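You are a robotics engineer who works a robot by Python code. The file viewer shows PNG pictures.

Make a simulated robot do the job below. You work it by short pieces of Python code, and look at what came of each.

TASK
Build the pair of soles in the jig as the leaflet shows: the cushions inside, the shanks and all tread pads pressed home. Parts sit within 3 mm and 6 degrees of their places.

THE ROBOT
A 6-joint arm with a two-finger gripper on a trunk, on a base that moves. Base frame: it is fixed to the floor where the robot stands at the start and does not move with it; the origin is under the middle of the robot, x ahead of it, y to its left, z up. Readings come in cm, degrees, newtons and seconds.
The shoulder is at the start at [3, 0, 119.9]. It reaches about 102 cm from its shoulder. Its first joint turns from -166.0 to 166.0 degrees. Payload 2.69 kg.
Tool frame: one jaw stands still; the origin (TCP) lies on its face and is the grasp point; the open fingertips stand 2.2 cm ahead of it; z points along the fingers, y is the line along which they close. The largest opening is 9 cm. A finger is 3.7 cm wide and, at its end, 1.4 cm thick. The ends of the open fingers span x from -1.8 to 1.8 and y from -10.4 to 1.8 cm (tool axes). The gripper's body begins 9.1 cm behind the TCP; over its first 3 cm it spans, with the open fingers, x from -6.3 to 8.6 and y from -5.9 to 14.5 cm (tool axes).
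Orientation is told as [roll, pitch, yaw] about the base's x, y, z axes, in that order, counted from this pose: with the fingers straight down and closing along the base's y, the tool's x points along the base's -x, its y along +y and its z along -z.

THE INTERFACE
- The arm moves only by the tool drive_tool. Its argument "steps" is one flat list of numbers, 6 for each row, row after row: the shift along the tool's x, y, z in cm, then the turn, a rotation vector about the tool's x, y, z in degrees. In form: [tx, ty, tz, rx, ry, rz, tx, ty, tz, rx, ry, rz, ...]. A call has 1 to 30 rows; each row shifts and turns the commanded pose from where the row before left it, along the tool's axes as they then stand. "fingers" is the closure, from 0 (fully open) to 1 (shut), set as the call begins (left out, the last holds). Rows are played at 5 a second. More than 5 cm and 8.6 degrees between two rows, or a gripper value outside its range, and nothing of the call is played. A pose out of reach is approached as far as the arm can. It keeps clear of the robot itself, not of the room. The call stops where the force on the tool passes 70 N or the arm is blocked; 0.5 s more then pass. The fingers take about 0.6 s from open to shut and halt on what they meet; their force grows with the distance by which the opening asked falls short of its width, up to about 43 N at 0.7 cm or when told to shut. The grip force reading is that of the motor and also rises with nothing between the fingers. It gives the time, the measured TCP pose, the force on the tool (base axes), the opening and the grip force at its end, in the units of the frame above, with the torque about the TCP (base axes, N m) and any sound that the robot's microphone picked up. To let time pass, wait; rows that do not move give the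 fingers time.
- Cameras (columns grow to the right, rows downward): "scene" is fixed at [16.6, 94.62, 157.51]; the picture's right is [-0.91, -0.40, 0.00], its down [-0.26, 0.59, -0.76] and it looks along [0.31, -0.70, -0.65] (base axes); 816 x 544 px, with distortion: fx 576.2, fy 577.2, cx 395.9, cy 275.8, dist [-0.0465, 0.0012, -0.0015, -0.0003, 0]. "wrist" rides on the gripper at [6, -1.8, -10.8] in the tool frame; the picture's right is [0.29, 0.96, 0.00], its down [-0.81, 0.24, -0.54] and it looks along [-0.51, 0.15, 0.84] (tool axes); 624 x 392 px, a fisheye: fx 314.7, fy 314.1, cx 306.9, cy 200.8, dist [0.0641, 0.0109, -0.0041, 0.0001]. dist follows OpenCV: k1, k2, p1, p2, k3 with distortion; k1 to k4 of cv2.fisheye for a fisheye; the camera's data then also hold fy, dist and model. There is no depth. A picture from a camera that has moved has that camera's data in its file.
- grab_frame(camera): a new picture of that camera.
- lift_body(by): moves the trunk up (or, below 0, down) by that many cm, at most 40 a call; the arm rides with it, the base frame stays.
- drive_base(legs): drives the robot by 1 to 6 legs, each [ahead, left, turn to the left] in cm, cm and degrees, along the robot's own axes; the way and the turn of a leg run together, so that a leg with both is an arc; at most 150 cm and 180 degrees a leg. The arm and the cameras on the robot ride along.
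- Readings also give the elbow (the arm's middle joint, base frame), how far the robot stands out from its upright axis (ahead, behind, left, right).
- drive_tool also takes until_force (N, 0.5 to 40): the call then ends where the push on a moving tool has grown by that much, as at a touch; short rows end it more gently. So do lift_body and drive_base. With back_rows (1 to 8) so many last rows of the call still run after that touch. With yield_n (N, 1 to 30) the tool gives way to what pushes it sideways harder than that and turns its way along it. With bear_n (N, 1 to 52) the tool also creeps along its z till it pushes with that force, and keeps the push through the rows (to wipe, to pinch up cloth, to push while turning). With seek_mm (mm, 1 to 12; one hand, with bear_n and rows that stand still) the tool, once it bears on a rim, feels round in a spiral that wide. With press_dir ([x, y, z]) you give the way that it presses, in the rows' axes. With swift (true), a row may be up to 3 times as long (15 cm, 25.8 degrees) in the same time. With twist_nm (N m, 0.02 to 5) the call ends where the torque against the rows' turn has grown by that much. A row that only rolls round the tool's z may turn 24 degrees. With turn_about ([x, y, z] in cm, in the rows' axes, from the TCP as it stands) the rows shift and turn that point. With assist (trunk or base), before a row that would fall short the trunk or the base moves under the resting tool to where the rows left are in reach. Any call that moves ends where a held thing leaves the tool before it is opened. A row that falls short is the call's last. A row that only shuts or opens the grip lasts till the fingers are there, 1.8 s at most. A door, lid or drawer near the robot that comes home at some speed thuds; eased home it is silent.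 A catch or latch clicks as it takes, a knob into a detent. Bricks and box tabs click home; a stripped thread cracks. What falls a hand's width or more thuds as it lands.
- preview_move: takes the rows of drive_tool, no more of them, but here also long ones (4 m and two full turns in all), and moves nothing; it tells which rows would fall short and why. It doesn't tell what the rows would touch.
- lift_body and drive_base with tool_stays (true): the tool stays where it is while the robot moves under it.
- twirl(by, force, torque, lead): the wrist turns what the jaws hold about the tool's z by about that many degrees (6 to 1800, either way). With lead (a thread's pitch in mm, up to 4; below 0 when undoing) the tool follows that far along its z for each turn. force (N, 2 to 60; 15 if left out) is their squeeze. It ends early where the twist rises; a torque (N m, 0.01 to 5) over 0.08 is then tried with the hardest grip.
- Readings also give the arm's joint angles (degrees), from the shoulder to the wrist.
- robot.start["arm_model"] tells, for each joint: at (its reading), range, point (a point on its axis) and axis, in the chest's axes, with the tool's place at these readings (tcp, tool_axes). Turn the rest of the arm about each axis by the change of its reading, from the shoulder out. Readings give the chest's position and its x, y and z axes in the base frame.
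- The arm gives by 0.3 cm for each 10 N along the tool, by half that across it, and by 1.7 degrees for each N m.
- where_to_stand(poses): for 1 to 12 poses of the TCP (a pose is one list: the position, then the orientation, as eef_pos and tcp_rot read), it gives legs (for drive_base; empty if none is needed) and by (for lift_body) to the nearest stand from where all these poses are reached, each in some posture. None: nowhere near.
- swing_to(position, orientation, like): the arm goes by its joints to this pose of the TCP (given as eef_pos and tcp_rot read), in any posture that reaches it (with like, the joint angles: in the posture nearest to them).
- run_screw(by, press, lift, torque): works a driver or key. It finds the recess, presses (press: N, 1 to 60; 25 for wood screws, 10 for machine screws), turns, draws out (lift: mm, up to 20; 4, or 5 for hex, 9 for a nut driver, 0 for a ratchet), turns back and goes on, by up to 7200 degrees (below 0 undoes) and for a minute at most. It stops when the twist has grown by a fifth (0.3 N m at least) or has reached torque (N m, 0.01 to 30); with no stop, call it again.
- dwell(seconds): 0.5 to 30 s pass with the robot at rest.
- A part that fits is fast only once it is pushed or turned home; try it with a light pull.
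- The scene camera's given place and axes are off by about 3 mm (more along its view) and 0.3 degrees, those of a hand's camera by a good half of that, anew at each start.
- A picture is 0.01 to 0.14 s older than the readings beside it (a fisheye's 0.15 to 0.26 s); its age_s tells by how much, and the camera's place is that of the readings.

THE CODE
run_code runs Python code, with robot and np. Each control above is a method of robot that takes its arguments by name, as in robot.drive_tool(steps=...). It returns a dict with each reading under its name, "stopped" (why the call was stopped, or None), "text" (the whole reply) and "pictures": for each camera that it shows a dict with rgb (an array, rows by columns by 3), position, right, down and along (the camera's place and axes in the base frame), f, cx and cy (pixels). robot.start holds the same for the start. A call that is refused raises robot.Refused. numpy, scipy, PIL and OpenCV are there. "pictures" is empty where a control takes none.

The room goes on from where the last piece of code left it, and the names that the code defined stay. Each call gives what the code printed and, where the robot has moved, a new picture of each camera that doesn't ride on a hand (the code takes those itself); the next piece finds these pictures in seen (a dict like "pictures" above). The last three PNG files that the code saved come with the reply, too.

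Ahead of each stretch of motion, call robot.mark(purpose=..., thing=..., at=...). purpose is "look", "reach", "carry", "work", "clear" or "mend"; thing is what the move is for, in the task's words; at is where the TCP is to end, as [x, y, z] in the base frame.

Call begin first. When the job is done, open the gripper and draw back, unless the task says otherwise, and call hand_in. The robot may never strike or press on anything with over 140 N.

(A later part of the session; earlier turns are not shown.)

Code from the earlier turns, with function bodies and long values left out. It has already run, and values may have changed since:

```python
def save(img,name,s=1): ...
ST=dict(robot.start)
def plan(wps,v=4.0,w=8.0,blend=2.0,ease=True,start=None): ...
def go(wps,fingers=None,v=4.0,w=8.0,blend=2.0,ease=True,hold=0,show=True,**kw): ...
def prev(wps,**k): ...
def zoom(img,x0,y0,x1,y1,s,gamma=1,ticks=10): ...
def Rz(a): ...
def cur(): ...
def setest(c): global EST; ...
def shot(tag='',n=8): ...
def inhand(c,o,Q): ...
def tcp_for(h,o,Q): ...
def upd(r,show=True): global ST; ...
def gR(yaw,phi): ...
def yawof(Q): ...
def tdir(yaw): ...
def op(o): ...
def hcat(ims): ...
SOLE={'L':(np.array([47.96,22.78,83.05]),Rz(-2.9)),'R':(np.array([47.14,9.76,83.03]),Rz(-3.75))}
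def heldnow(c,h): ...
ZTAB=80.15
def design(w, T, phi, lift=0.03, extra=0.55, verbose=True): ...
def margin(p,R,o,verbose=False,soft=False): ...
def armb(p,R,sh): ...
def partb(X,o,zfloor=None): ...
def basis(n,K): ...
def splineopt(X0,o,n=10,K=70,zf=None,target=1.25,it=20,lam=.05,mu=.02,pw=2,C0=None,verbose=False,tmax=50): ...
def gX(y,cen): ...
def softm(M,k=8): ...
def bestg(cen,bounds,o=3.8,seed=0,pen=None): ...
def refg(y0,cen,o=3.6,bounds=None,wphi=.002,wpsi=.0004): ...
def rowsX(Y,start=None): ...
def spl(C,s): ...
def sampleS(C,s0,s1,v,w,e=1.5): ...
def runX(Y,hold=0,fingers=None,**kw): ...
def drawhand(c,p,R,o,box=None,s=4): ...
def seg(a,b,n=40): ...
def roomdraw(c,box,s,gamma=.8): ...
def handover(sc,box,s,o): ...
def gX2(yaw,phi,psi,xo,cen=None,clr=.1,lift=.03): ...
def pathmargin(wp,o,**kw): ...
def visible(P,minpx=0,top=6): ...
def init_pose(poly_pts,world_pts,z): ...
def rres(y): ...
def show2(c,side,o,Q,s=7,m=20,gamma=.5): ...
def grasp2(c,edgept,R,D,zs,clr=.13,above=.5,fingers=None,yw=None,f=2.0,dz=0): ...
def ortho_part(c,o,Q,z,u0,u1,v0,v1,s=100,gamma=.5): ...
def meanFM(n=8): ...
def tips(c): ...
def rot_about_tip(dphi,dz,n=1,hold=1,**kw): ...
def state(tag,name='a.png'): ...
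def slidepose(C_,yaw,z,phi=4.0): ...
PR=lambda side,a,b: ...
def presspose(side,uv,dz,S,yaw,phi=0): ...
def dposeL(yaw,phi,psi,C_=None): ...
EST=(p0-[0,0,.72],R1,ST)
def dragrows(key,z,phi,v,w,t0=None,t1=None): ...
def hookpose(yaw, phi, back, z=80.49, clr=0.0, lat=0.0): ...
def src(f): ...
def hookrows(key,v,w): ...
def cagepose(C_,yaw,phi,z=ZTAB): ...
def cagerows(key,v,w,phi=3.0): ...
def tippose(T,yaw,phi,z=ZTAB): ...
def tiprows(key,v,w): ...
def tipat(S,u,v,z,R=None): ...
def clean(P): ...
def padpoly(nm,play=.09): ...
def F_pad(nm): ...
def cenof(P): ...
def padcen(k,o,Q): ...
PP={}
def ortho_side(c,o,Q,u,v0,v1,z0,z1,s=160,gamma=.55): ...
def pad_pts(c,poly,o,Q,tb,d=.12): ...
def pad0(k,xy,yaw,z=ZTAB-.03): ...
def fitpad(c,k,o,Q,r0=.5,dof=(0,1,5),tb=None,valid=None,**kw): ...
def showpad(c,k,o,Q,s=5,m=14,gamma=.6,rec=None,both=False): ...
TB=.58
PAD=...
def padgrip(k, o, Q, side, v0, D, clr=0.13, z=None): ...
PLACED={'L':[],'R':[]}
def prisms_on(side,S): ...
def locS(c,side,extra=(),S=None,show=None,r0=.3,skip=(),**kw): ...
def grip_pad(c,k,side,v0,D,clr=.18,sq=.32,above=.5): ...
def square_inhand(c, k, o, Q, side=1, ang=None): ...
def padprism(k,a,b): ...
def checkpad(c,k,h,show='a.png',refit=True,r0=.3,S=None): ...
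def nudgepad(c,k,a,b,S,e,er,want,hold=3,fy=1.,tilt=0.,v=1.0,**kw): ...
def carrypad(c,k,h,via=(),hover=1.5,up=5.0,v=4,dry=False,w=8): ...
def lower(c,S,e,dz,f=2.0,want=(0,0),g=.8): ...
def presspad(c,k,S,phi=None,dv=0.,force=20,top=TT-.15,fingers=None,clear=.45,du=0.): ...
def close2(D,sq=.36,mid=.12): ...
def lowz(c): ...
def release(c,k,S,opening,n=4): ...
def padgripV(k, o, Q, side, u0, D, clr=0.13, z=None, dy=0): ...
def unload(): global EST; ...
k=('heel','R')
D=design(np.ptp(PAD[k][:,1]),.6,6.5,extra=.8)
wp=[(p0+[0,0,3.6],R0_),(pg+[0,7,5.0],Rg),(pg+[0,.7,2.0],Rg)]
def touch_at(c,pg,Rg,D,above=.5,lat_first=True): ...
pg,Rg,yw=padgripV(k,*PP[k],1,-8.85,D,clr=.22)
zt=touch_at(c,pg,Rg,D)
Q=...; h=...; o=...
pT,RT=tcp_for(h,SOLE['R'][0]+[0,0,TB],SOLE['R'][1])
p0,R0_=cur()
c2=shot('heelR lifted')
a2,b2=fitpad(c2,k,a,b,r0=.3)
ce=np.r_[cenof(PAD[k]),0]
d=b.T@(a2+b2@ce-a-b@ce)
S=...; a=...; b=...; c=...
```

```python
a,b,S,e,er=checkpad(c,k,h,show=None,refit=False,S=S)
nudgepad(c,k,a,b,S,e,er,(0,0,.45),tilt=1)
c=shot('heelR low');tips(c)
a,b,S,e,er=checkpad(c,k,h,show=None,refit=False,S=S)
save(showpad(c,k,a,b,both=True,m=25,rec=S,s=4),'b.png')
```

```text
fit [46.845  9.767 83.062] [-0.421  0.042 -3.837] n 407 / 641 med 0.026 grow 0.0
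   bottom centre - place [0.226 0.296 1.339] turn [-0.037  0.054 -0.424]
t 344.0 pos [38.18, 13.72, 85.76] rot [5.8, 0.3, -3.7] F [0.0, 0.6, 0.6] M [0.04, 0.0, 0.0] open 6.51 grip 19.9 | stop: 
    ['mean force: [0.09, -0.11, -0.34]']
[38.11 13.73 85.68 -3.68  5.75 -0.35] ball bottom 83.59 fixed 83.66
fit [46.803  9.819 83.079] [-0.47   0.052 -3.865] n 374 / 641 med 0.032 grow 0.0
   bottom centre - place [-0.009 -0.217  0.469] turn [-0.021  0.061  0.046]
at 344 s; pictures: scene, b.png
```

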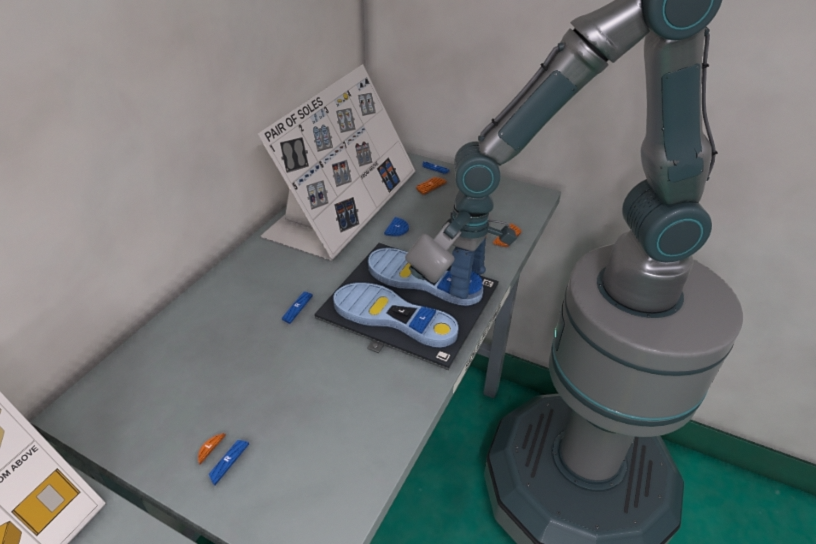

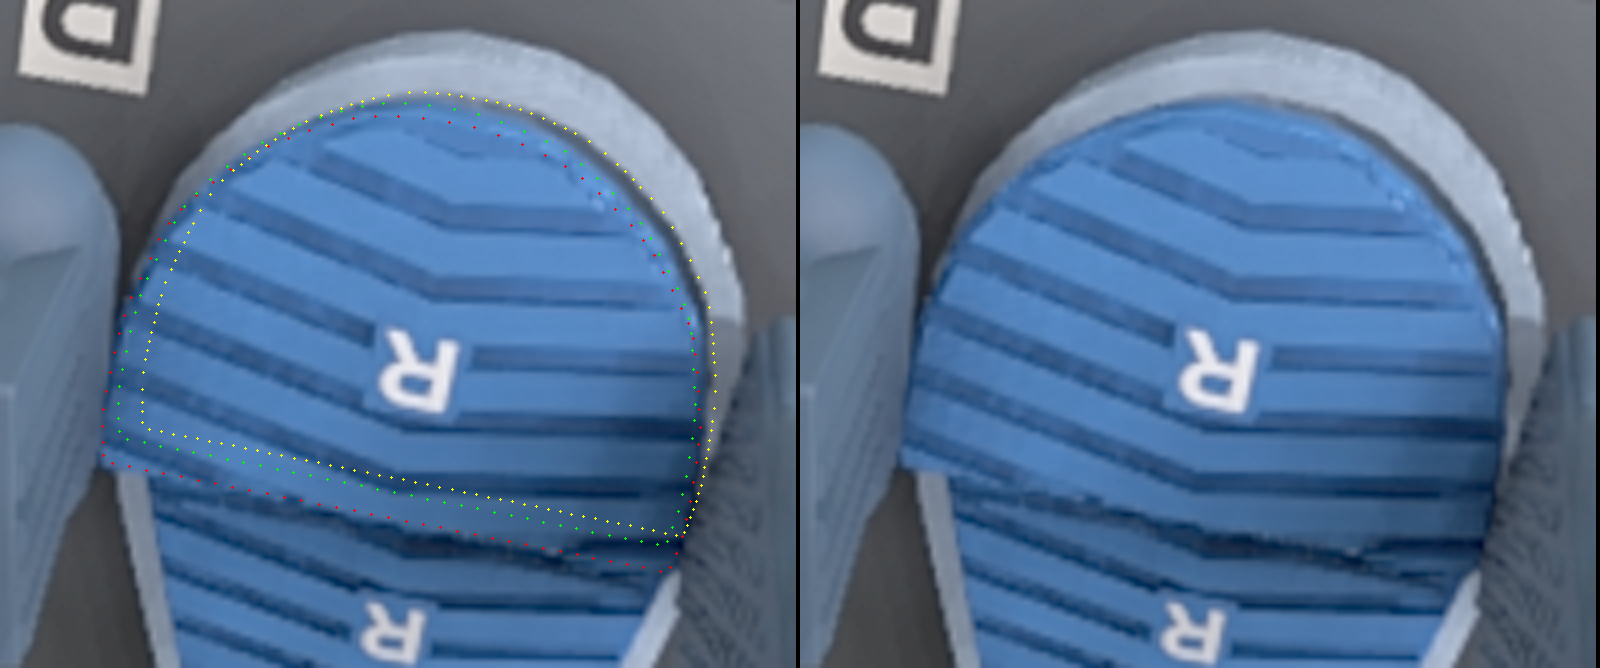

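```python
nudgepad(c,k,a,b,S,e,er,(0.02,-.07,.14),fy=0)
c=shot('heelR low2');tips(c)
a,b,S,e,er=checkpad(c,k,h,show=None,refit=False,S=S)
save(showpad(c,k,a,b,both=True,m=25,rec=S,s=4),'a.png')
if np.abs(e[:2]).max()<.065: c,S,d=release(c,k,S,6.95)
```

```text
t 344.9 pos [38.38, 13.85, 85.42] rot [5.8, 0.3, -3.7] F [0.0, 0.2, -0.4] M [0.02, 0.01, 0.03] open 6.51 grip 20.1 | stop: 
    ['mean force: [0.13, -0.06, -0.19]']
[38.29 13.9  85.3  -3.68  5.74 -0.31] ball bottom 83.2 fixed 83.28
fit [46.882  9.897 83.074] [-0.472  0.015 -3.844] n 373 / 641 med 0.03 grow 0.0
   bottom centre - place [ 0.094 -0.109  0.095] turn [-0.024  0.061  0.022]
at 345 s; pictures: scene, a.png
```

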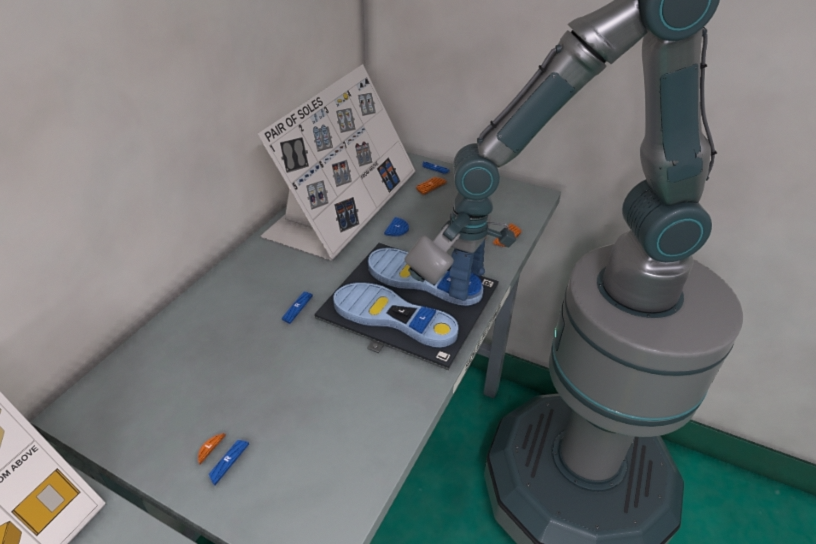

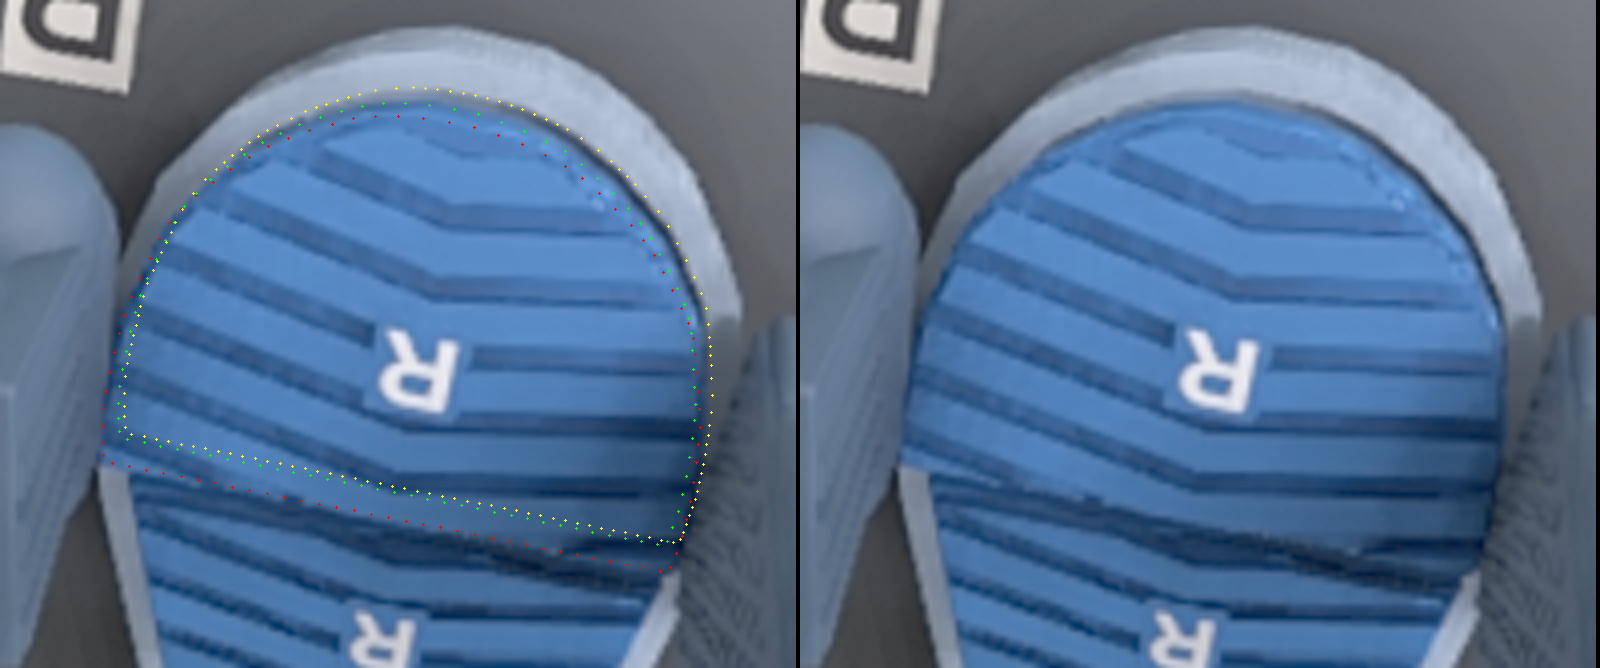

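```python
nudgepad(c,k,a,b,S,e,er,(0.05,-.02,.08),fy=0)
c=shot('heelR low3');tips(c)
a,b,S,e,er=checkpad(c,k,h,show=None,refit=False,S=S)
save(showpad(c,k,a,b,both=True,m=25,rec=S,s=4),'a.png')
if abs(e[0]-.03)<.07 and abs(e[1])<.07: c,S,d=release(c,k,S,6.95)
```

```text
t 345.8 pos [38.19, 14.07, 85.21] rot [5.8, 0.3, -3.7] F [-0.1, 0.9, -0.6] M [-0.05, 0.0, 0.01] open 6.51 grip 19.4 | stop: 
    ['mean force: [0.12, 0.0, -0.46]']
[38.2  14.08 85.25 -3.71  5.75 -0.31] ball bottom 83.15 fixed 83.23
fit [46.844  9.931 83.079] [-0.455  0.015 -3.898] n 372 / 641 med 0.029 grow 0.0
   bottom centre - place [0.033 0.024 0.041] turn [-0.033  0.057  0.049]
t 347.0 pos [38.17, 14.09, 85.19] rot [6.0, 0.0, -3.6] F [-0.4, 0.0, 0.5] M [0.03, -0.02, -0.04] open 6.93 grip 0.1 | stop: 
    ['mean force: [0.12, -0.44, -0.11]']
   lies off by [ 0.01 -0.01] -0.1
at 347 s; pictures: scene, a.png, b.png
```

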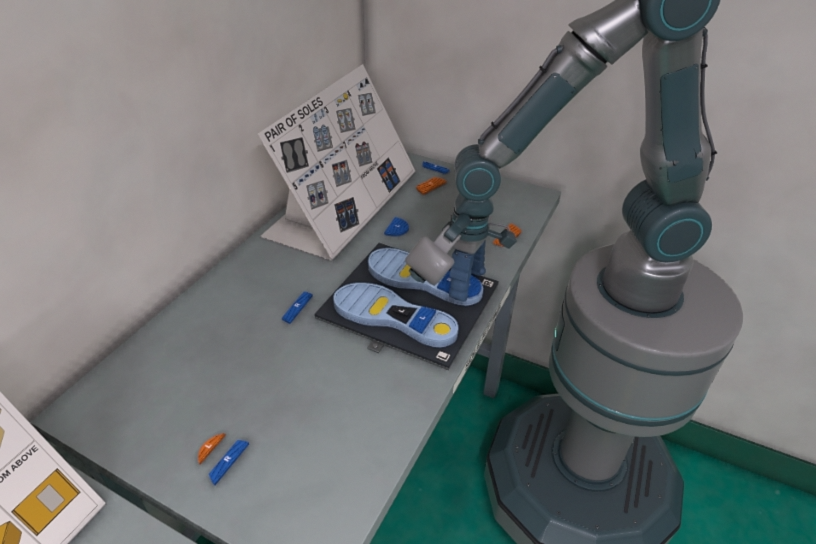

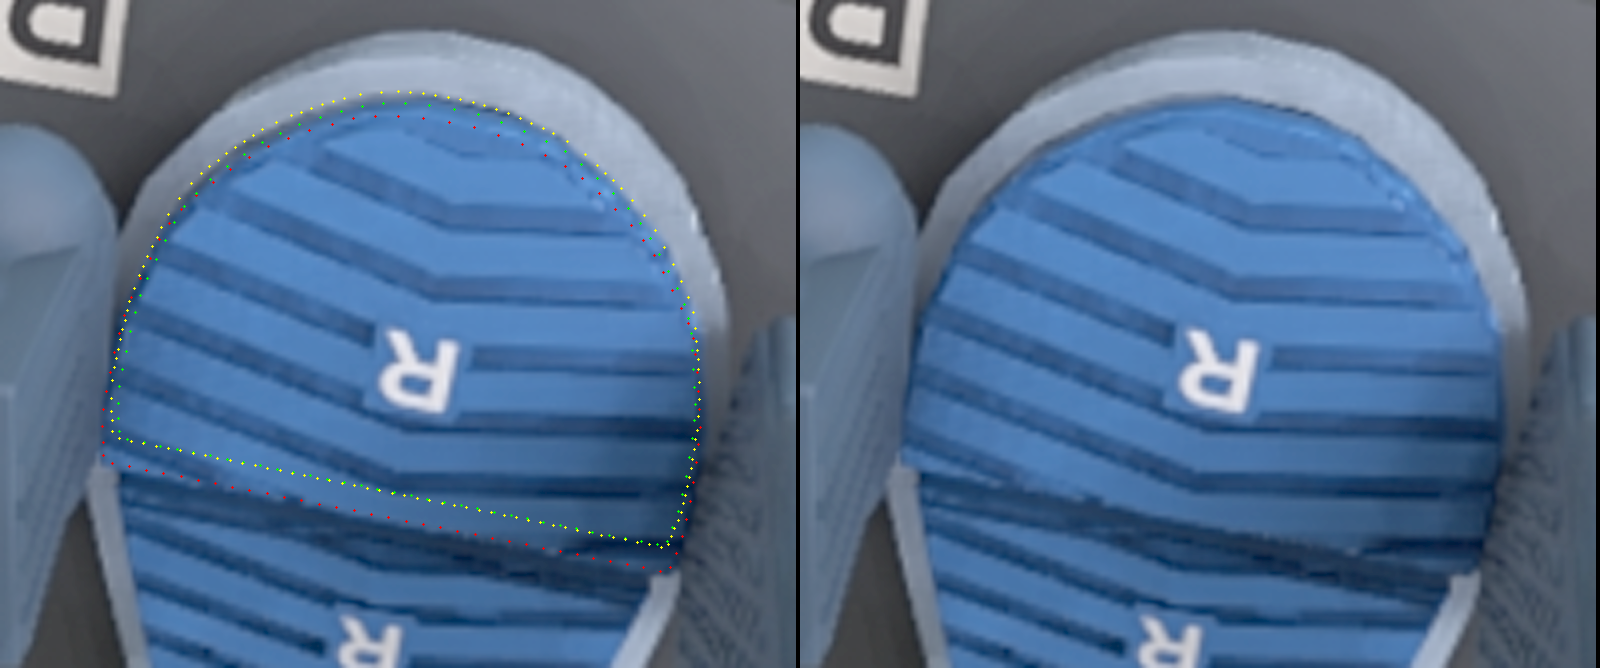

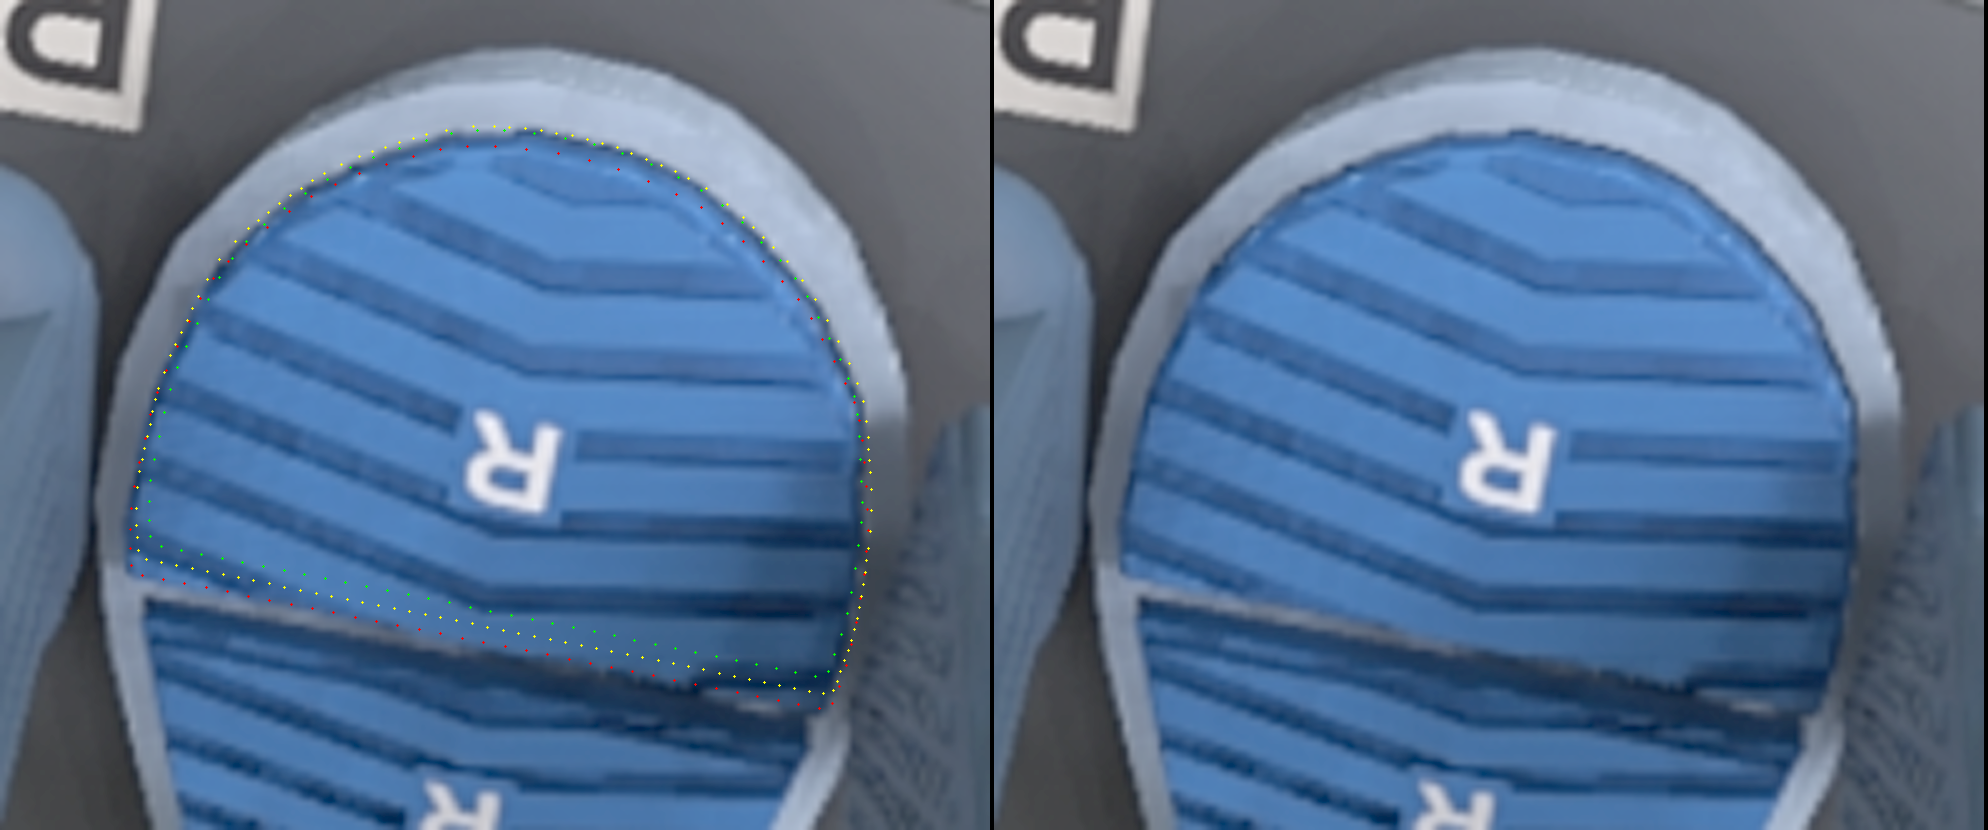

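```python
c,ok=presspad(c,k,S)
if ok:
    PLACED['R'].append('heel')
    k=('heel','L');D=design(np.ptp(PAD[k][:,1]),.6,6.0,extra=.8)
    pg,Rg,yw=padgripV(k,*PP[k],1,-8.85,D,clr=.25);print(pg,yw);margin(pg,Rg,D['pre'],True)
    robot.mark(purpose='reach',thing='L heel tread pad',at=[float(x) for x in pg.round(1)])
    p0,R0_=unload()
    wp=[(p0+[0,0,3.2],R0_),(pg+[-3,1.5,5.0],Rg),(pg+[0,0,2.2],Rg)];prev(wp,v=4.5);print(pathmargin(wp,D['pre'],v=4.5))
    go(wp,fingers=op(D['pre']),v=4.5,blend=2,hold=4)
    c=shot('heelL hover');tips(c)
    o,Q=fitpad(c,k,*PP[k]);print(padcen(k,o,Q)-padcen(k,*PP[k]));PP[k]=(o,Q)
    save(zoom(c['rgb'],0,0,624,392,2,.6,0),'w.png');save(showpad(c,k,o,Q,both=True),'a.png')
```

```text
t 348.8 pos [37.62, 10.49, 86.32] rot [6.0, 0.0, -3.6] F [-0.2, -0.4, 0.4] M [0.01, -0.02, -0.01] open 6.93 grip 0.1 | stop: 
t 350.3 pos [37.55, 10.46, 85.5] rot [6.2, -0.1, -3.6] F [-2.4, -0.6, 18.7] M [0.04, 0.08, 0.0] open 6.93 grip 0.0 | stop: 
    ['mean force: [-1.6, -0.17, 14.75]', 'heard: snap']
   tip in sole frame [-9.33  0.16  0.4 ] SNAP
{'w': 6.63, 'T': 0.6, 'phi': 6.0, 'o': 6.6, 'pre': 7.4, 'H': 2.14, 'Hpre': 2.02, 'hf': 0.16, 'tip': 0.13, 'ballb': 0.03}
[60.247 -1.692 82.169] 3.8035953951151953
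leaflet 3.1 (mov), back 24.0 (block), right 32.1 (mov), strut 3.6 (mov), table 8.9 (body) reach 55.4
9 every row is in reach
[9.  9.  9.  9.  9.  9.  8.1 4.9 3.7]
t 353.6 pos [60.31, -1.6, 84.26] rot [6.2, 0.4, 3.7] F [0.3, 0.4, 0.1] M [-0.02, 0.01, -0.01] open 7.4 grip 0.1 | stop: 
    ['mean force: [0.13, -0.14, -0.22]']
[60.23 -1.61 84.23  3.72  6.12 -0.36] ball bottom 82.25 fixed 82.21
fit [59.756 -5.225 80.7  ] [0.    0.    2.878] n 166 / 166 med 0.03 grow 0.0
[-0.204 -0.11   0.   ]
at 354 s; pictures: scene, w.png, a.png
```

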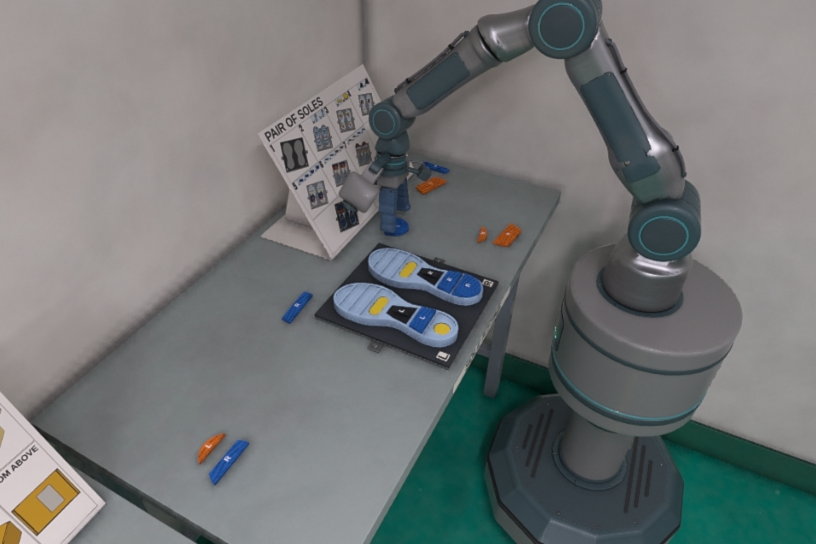

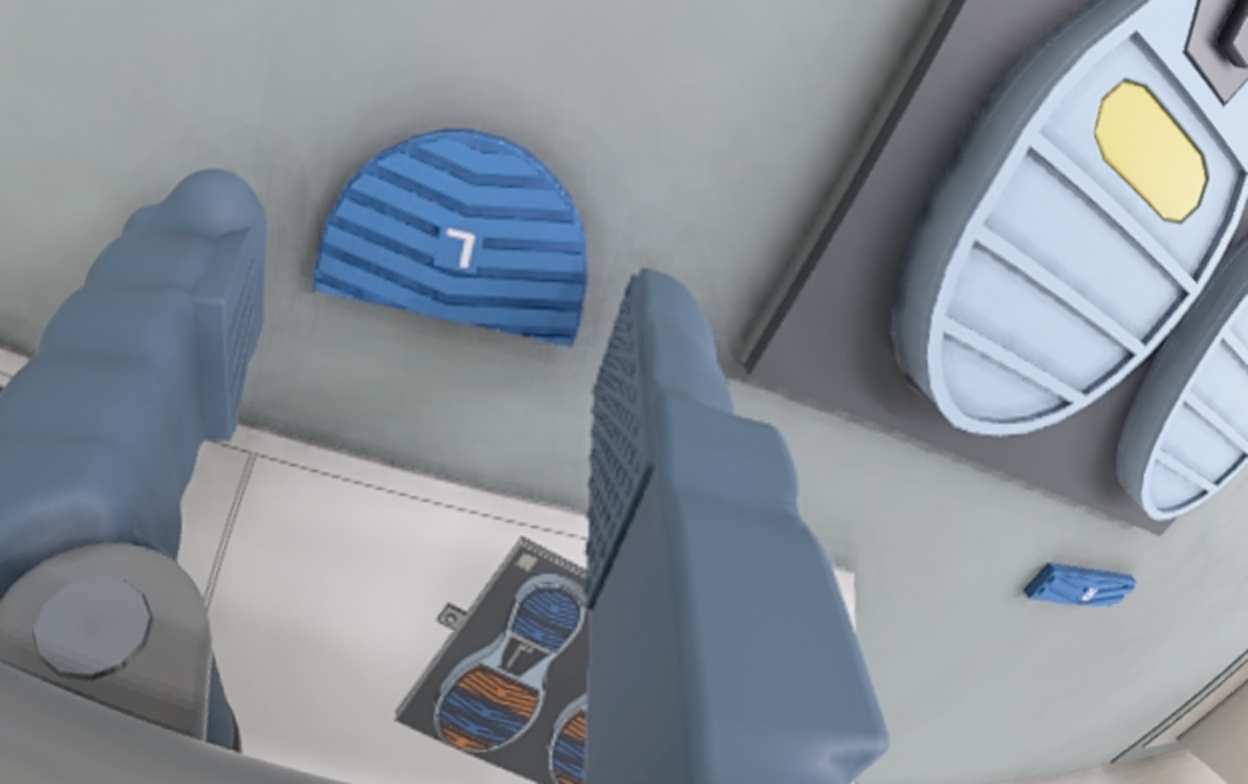

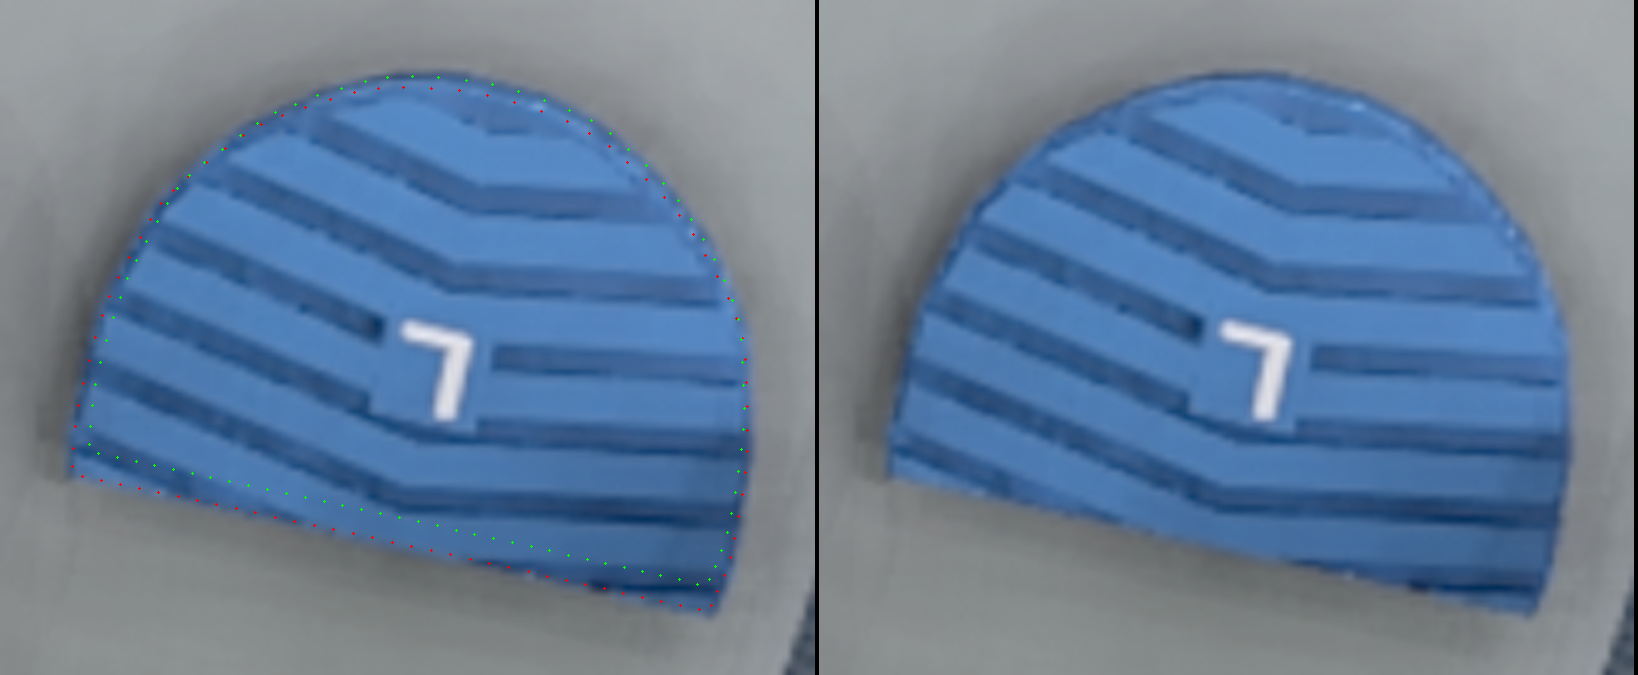

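```python
pg,Rg,yw=padgripV(k,*PP[k],1,-8.85,D,clr=.22)
zt=touch_at(c,pg,Rg,D)
if abs(zt-ZTAB)<.25:
    r=close2(D,sq=.38)
    c=shot('heelL grip');tips(c);o,Q=PP[k]
    o,Q=fitpad(c,k,np.r_[(o+tdir(yw)*.2)[:2],lowz(c)+TB],Q,r0=.3);h=inhand(c,o,Q);print(h[0])
    save(showpad(c,k,o,Q,both=True,m=25,s=4),'c.png')
    if ST['grip_force']>12 and abs(ST['opening']-6.51)<.1:
        pT,RT=tcp_for(h,SOLE['L'][0]+[0,0,TB],SOLE['L'][1])
        robot.mark(purpose='carry',thing='L heel tread pad',at=[float(x) for x in pT.round(1)])
        SOLE['L']=(np.array([47.75,22.8,83.05]),Rz(-2.95))
        carrypad(c,k,h,up=5.5,hover=1.6)
        c=shot('heelL over');tips(c)
        a,b,S,e,er=checkpad(c,k,h,r0=.5,refit=False)
        save(showpad(c,k,a,b,both=True,m=25,rec=S,s=4),'b.png')
```

```text
t 356.0 pos [60.23, -1.95, 82.19] rot [5.6, 0.1, 3.2] F [-0.2, 0.2, 0.7] M [0.03, -0.03, -0.04] open 7.4 grip 0.0 | stop: stopped in row 8: the force on the tool changed by as much as was aske
   touch at 80.17
t 356.9 pos [60.17, -1.69, 82.26] rot [5.6, 0.2, 3.2] F [0.3, 0.0, 0.2] M [0.01, 0.0, 0.0] open 6.71 grip 0.1 | stop: 
    ['mean force: [-0.15, 0.06, 0.21]']
t 357.9 pos [60.24, -1.84, 82.23] rot [5.8, -0.3, 3.2] F [0.6, -0.2, 0.5] M [-0.04, 0.02, 0.01] open 6.51 grip 16.6 | stop: 
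    ['mean force: [0.23, -0.35, 0.35]']
[60.17 -1.79 82.19  3.2   5.75  0.27] ball bottom 80.09 fixed 80.17
fit [59.757 -5.039 80.67 ] [0.    0.    3.279] n 144 / 166 med 0.016 grow 0.0
[-8.765 -3.069  1.257]
13 every row is in reach
[39.1 26.2 86.7 -3.   5.8  0.3] margins [3.5 5.  7.  9.  9.  9.  9.  9.  9.  9.  9.  9.  9. ]
t 362.0 pos [39.34, 26.2, 86.82] rot [5.8, 0.0, -2.9] F [0.2, -0.5, -1.1] M [0.02, -0.01, 0.02] open 6.51 grip 16.1 | stop: 
    ['mean force: [0.01, 0.02, -0.24]']
[39.23 26.17 86.83 -2.96  5.73 -0.08] ball bottom 84.73 fixed 84.81
fit [47.94  22.922 83.026] [ 0.032  0.051 -2.924] n 392 / 641 med 0.028 grow 0.0
   bottom centre - place [-0.106 -0.136  1.703] turn [-0.052  0.304  0.042]
at 362 s; pictures: scene, c.png, a.png, b.png
```

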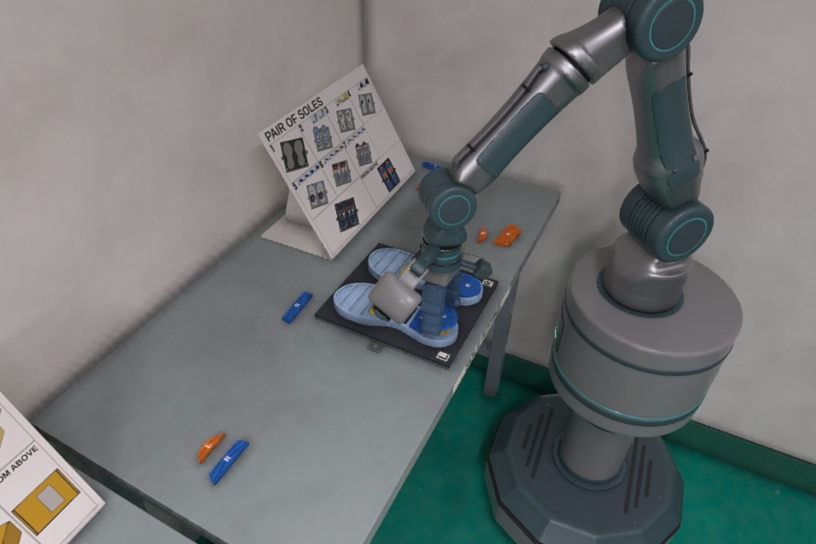

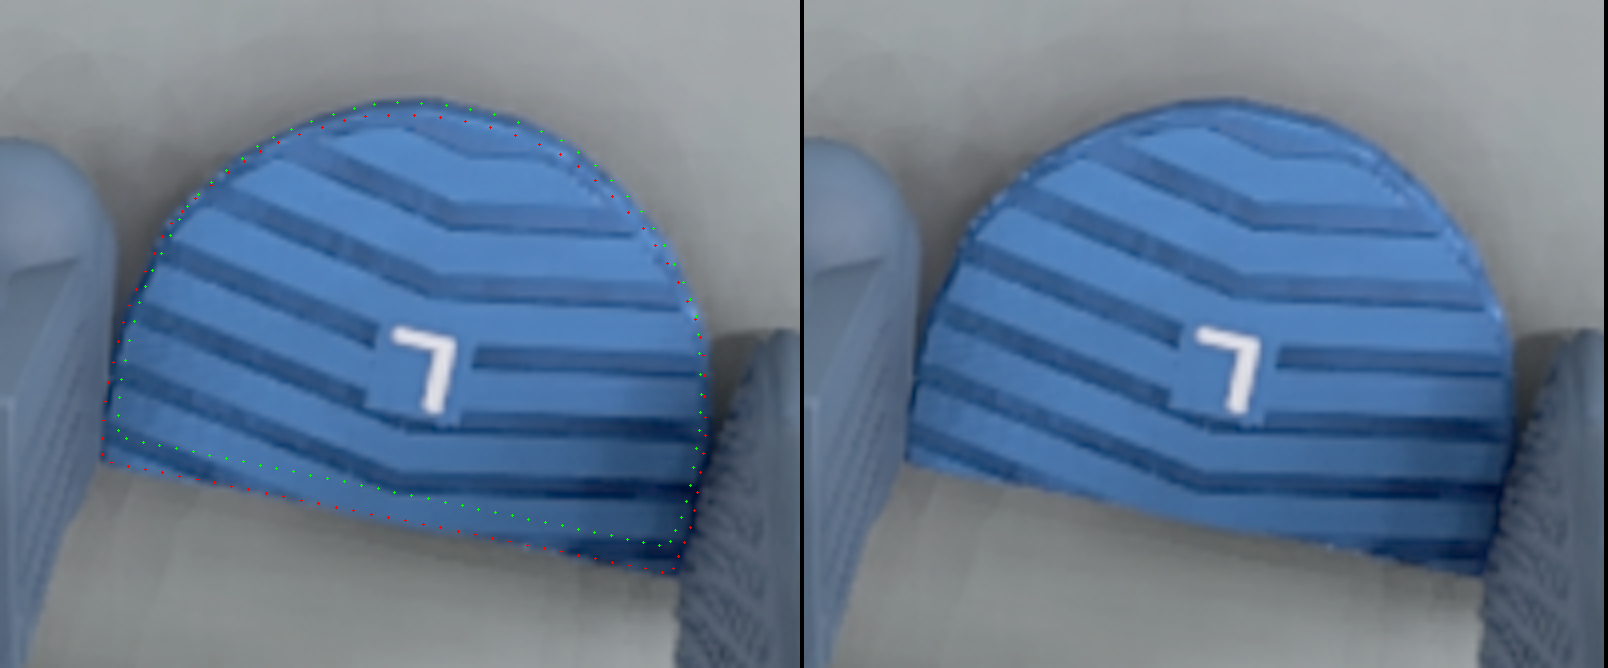

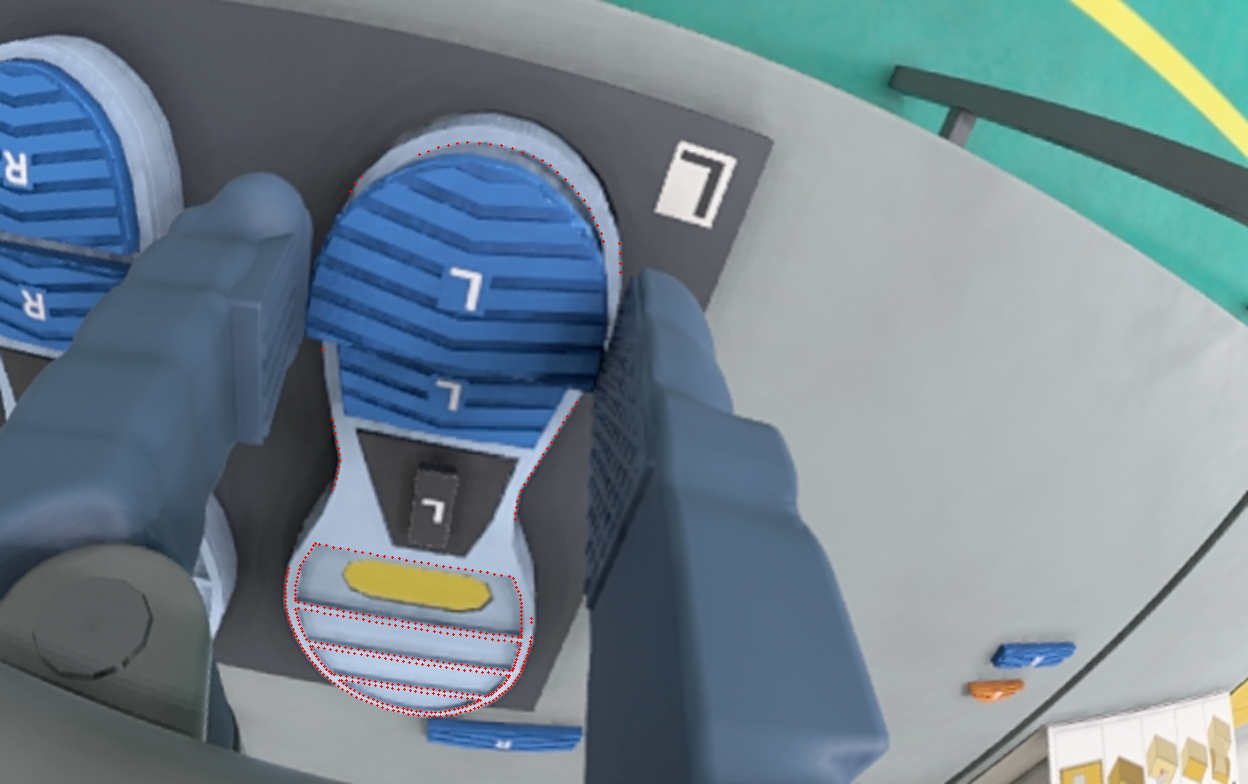

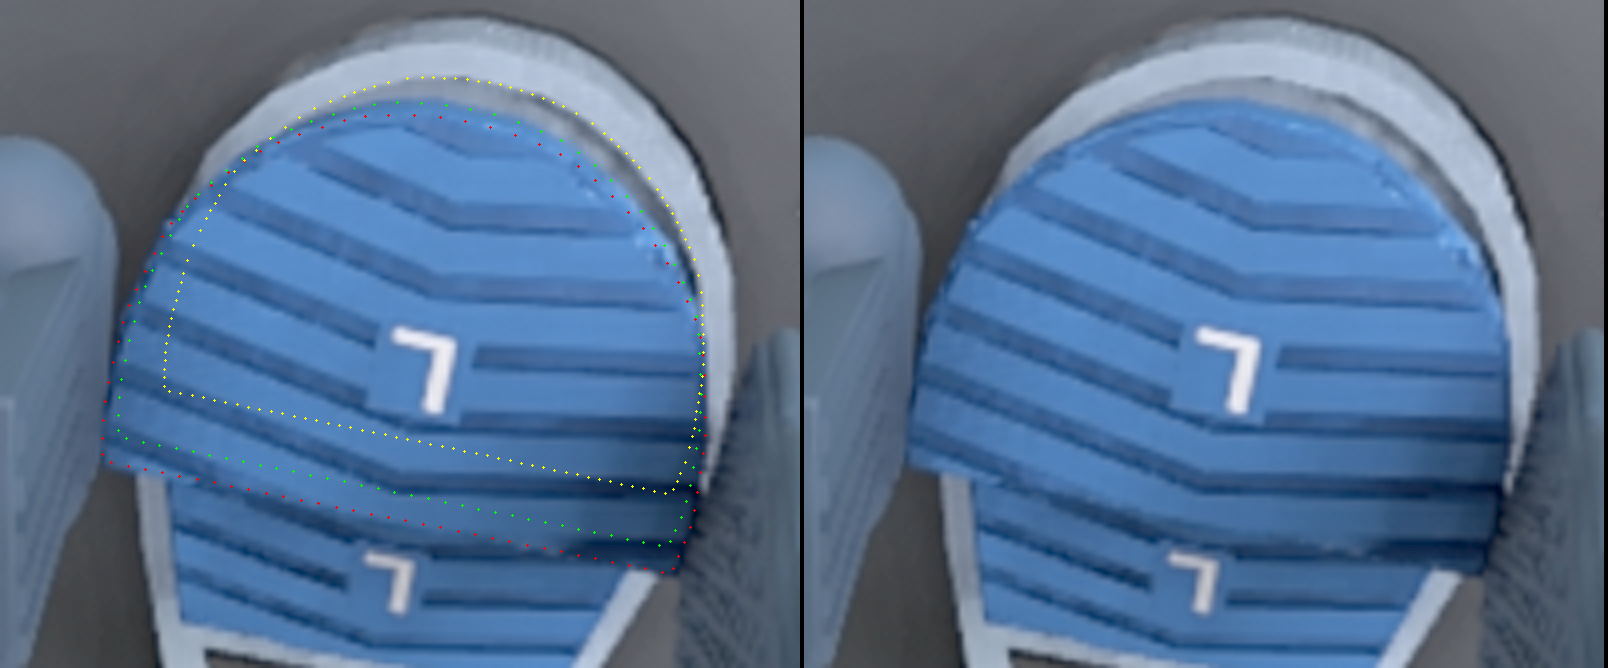

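```python
def settle(c,k,h,st,zs=(.35,.1,.08,.07),want=(0.02,0),tol=.06,refit=False,zmax=.17,s=4,tilt0=0.):
    a,b,S,e,er=st
    for i,z in enumerate(zs):
        g=1. if i==0 else .85
        w=np.r_[e[:2]+(np.array(want)-e[:2])*g,z]
        r=nudgepad(c,k,a,b,S,e,er,w,fy=1. if abs(er[2])>.3 else 0.,tilt=tilt0 if i==0 else 0.)
        c=shot('%s%s low'%k);a,b,S,e,er=checkpad(c,k,h,show=None,refit=refit,S=S)
        F=np.array(r.get('mean force',r['wrist_force']))
        if np.abs(F).max()>1.5: print('   contact',F);good=False;break
        good=np.abs(e[:2]-want).max()<tol and abs(er[2])<.6 and e[2]<zmax
        if good: break
    save(showpad(c,k,a,b,both=True,m=25,rec=S,s=s),'a.png')
    return c,(a,b,S,e,er),good
c,st,good=settle(c,k,h,(a,b,S,e,er));S=st[2]
if good: c,S,d=release(c,k,S,6.95)
```

```text
t 363.1 pos [39.29, 26.26, 85.69] rot [5.8, 0.0, -2.9] F [0.1, 0.0, -0.2] M [0.02, 0.01, -0.02] open 6.51 grip 16.4 | stop: 
    ['mean force: [0.34, 0.13, -0.52]']
fit [47.808 22.983 83.123] [ 0.039  0.056 -2.99 ] n 375 / 641 med 0.027 grow 0.0
   bottom centre - place [ 0.031 -0.059  0.397] turn [-0.042  0.284  0.089]
t 364.0 pos [39.41, 26.3, 85.22] rot [5.8, 0.0, -2.9] F [0.3, 0.8, 0.0] M [-0.01, 0.0, -0.02] open 6.51 grip 16.4 | stop: 
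    ['mean force: [0.15, 0.12, -0.58]']
fit [47.883 22.955 83.058] [ 0.05  -0.048 -2.907] n 370 / 641 med 0.031 grow 0.0
   bottom centre - place [ 0.027 -0.023  0.059] turn [-0.056  0.382  0.073]
t 365.2 pos [39.46, 26.31, 85.25] rot [5.8, 0.0, -2.9] F [0.2, 0.5, -0.6] M [0.02, -0.01, 0.03] open 6.92 grip 0.0 | stop: 
    ['mean force: [0.0, -0.11, -0.08]']
   lies off by [ 0.02 -0.01] -0.6
at 365 s; pictures: scene, a.png, b.png
```

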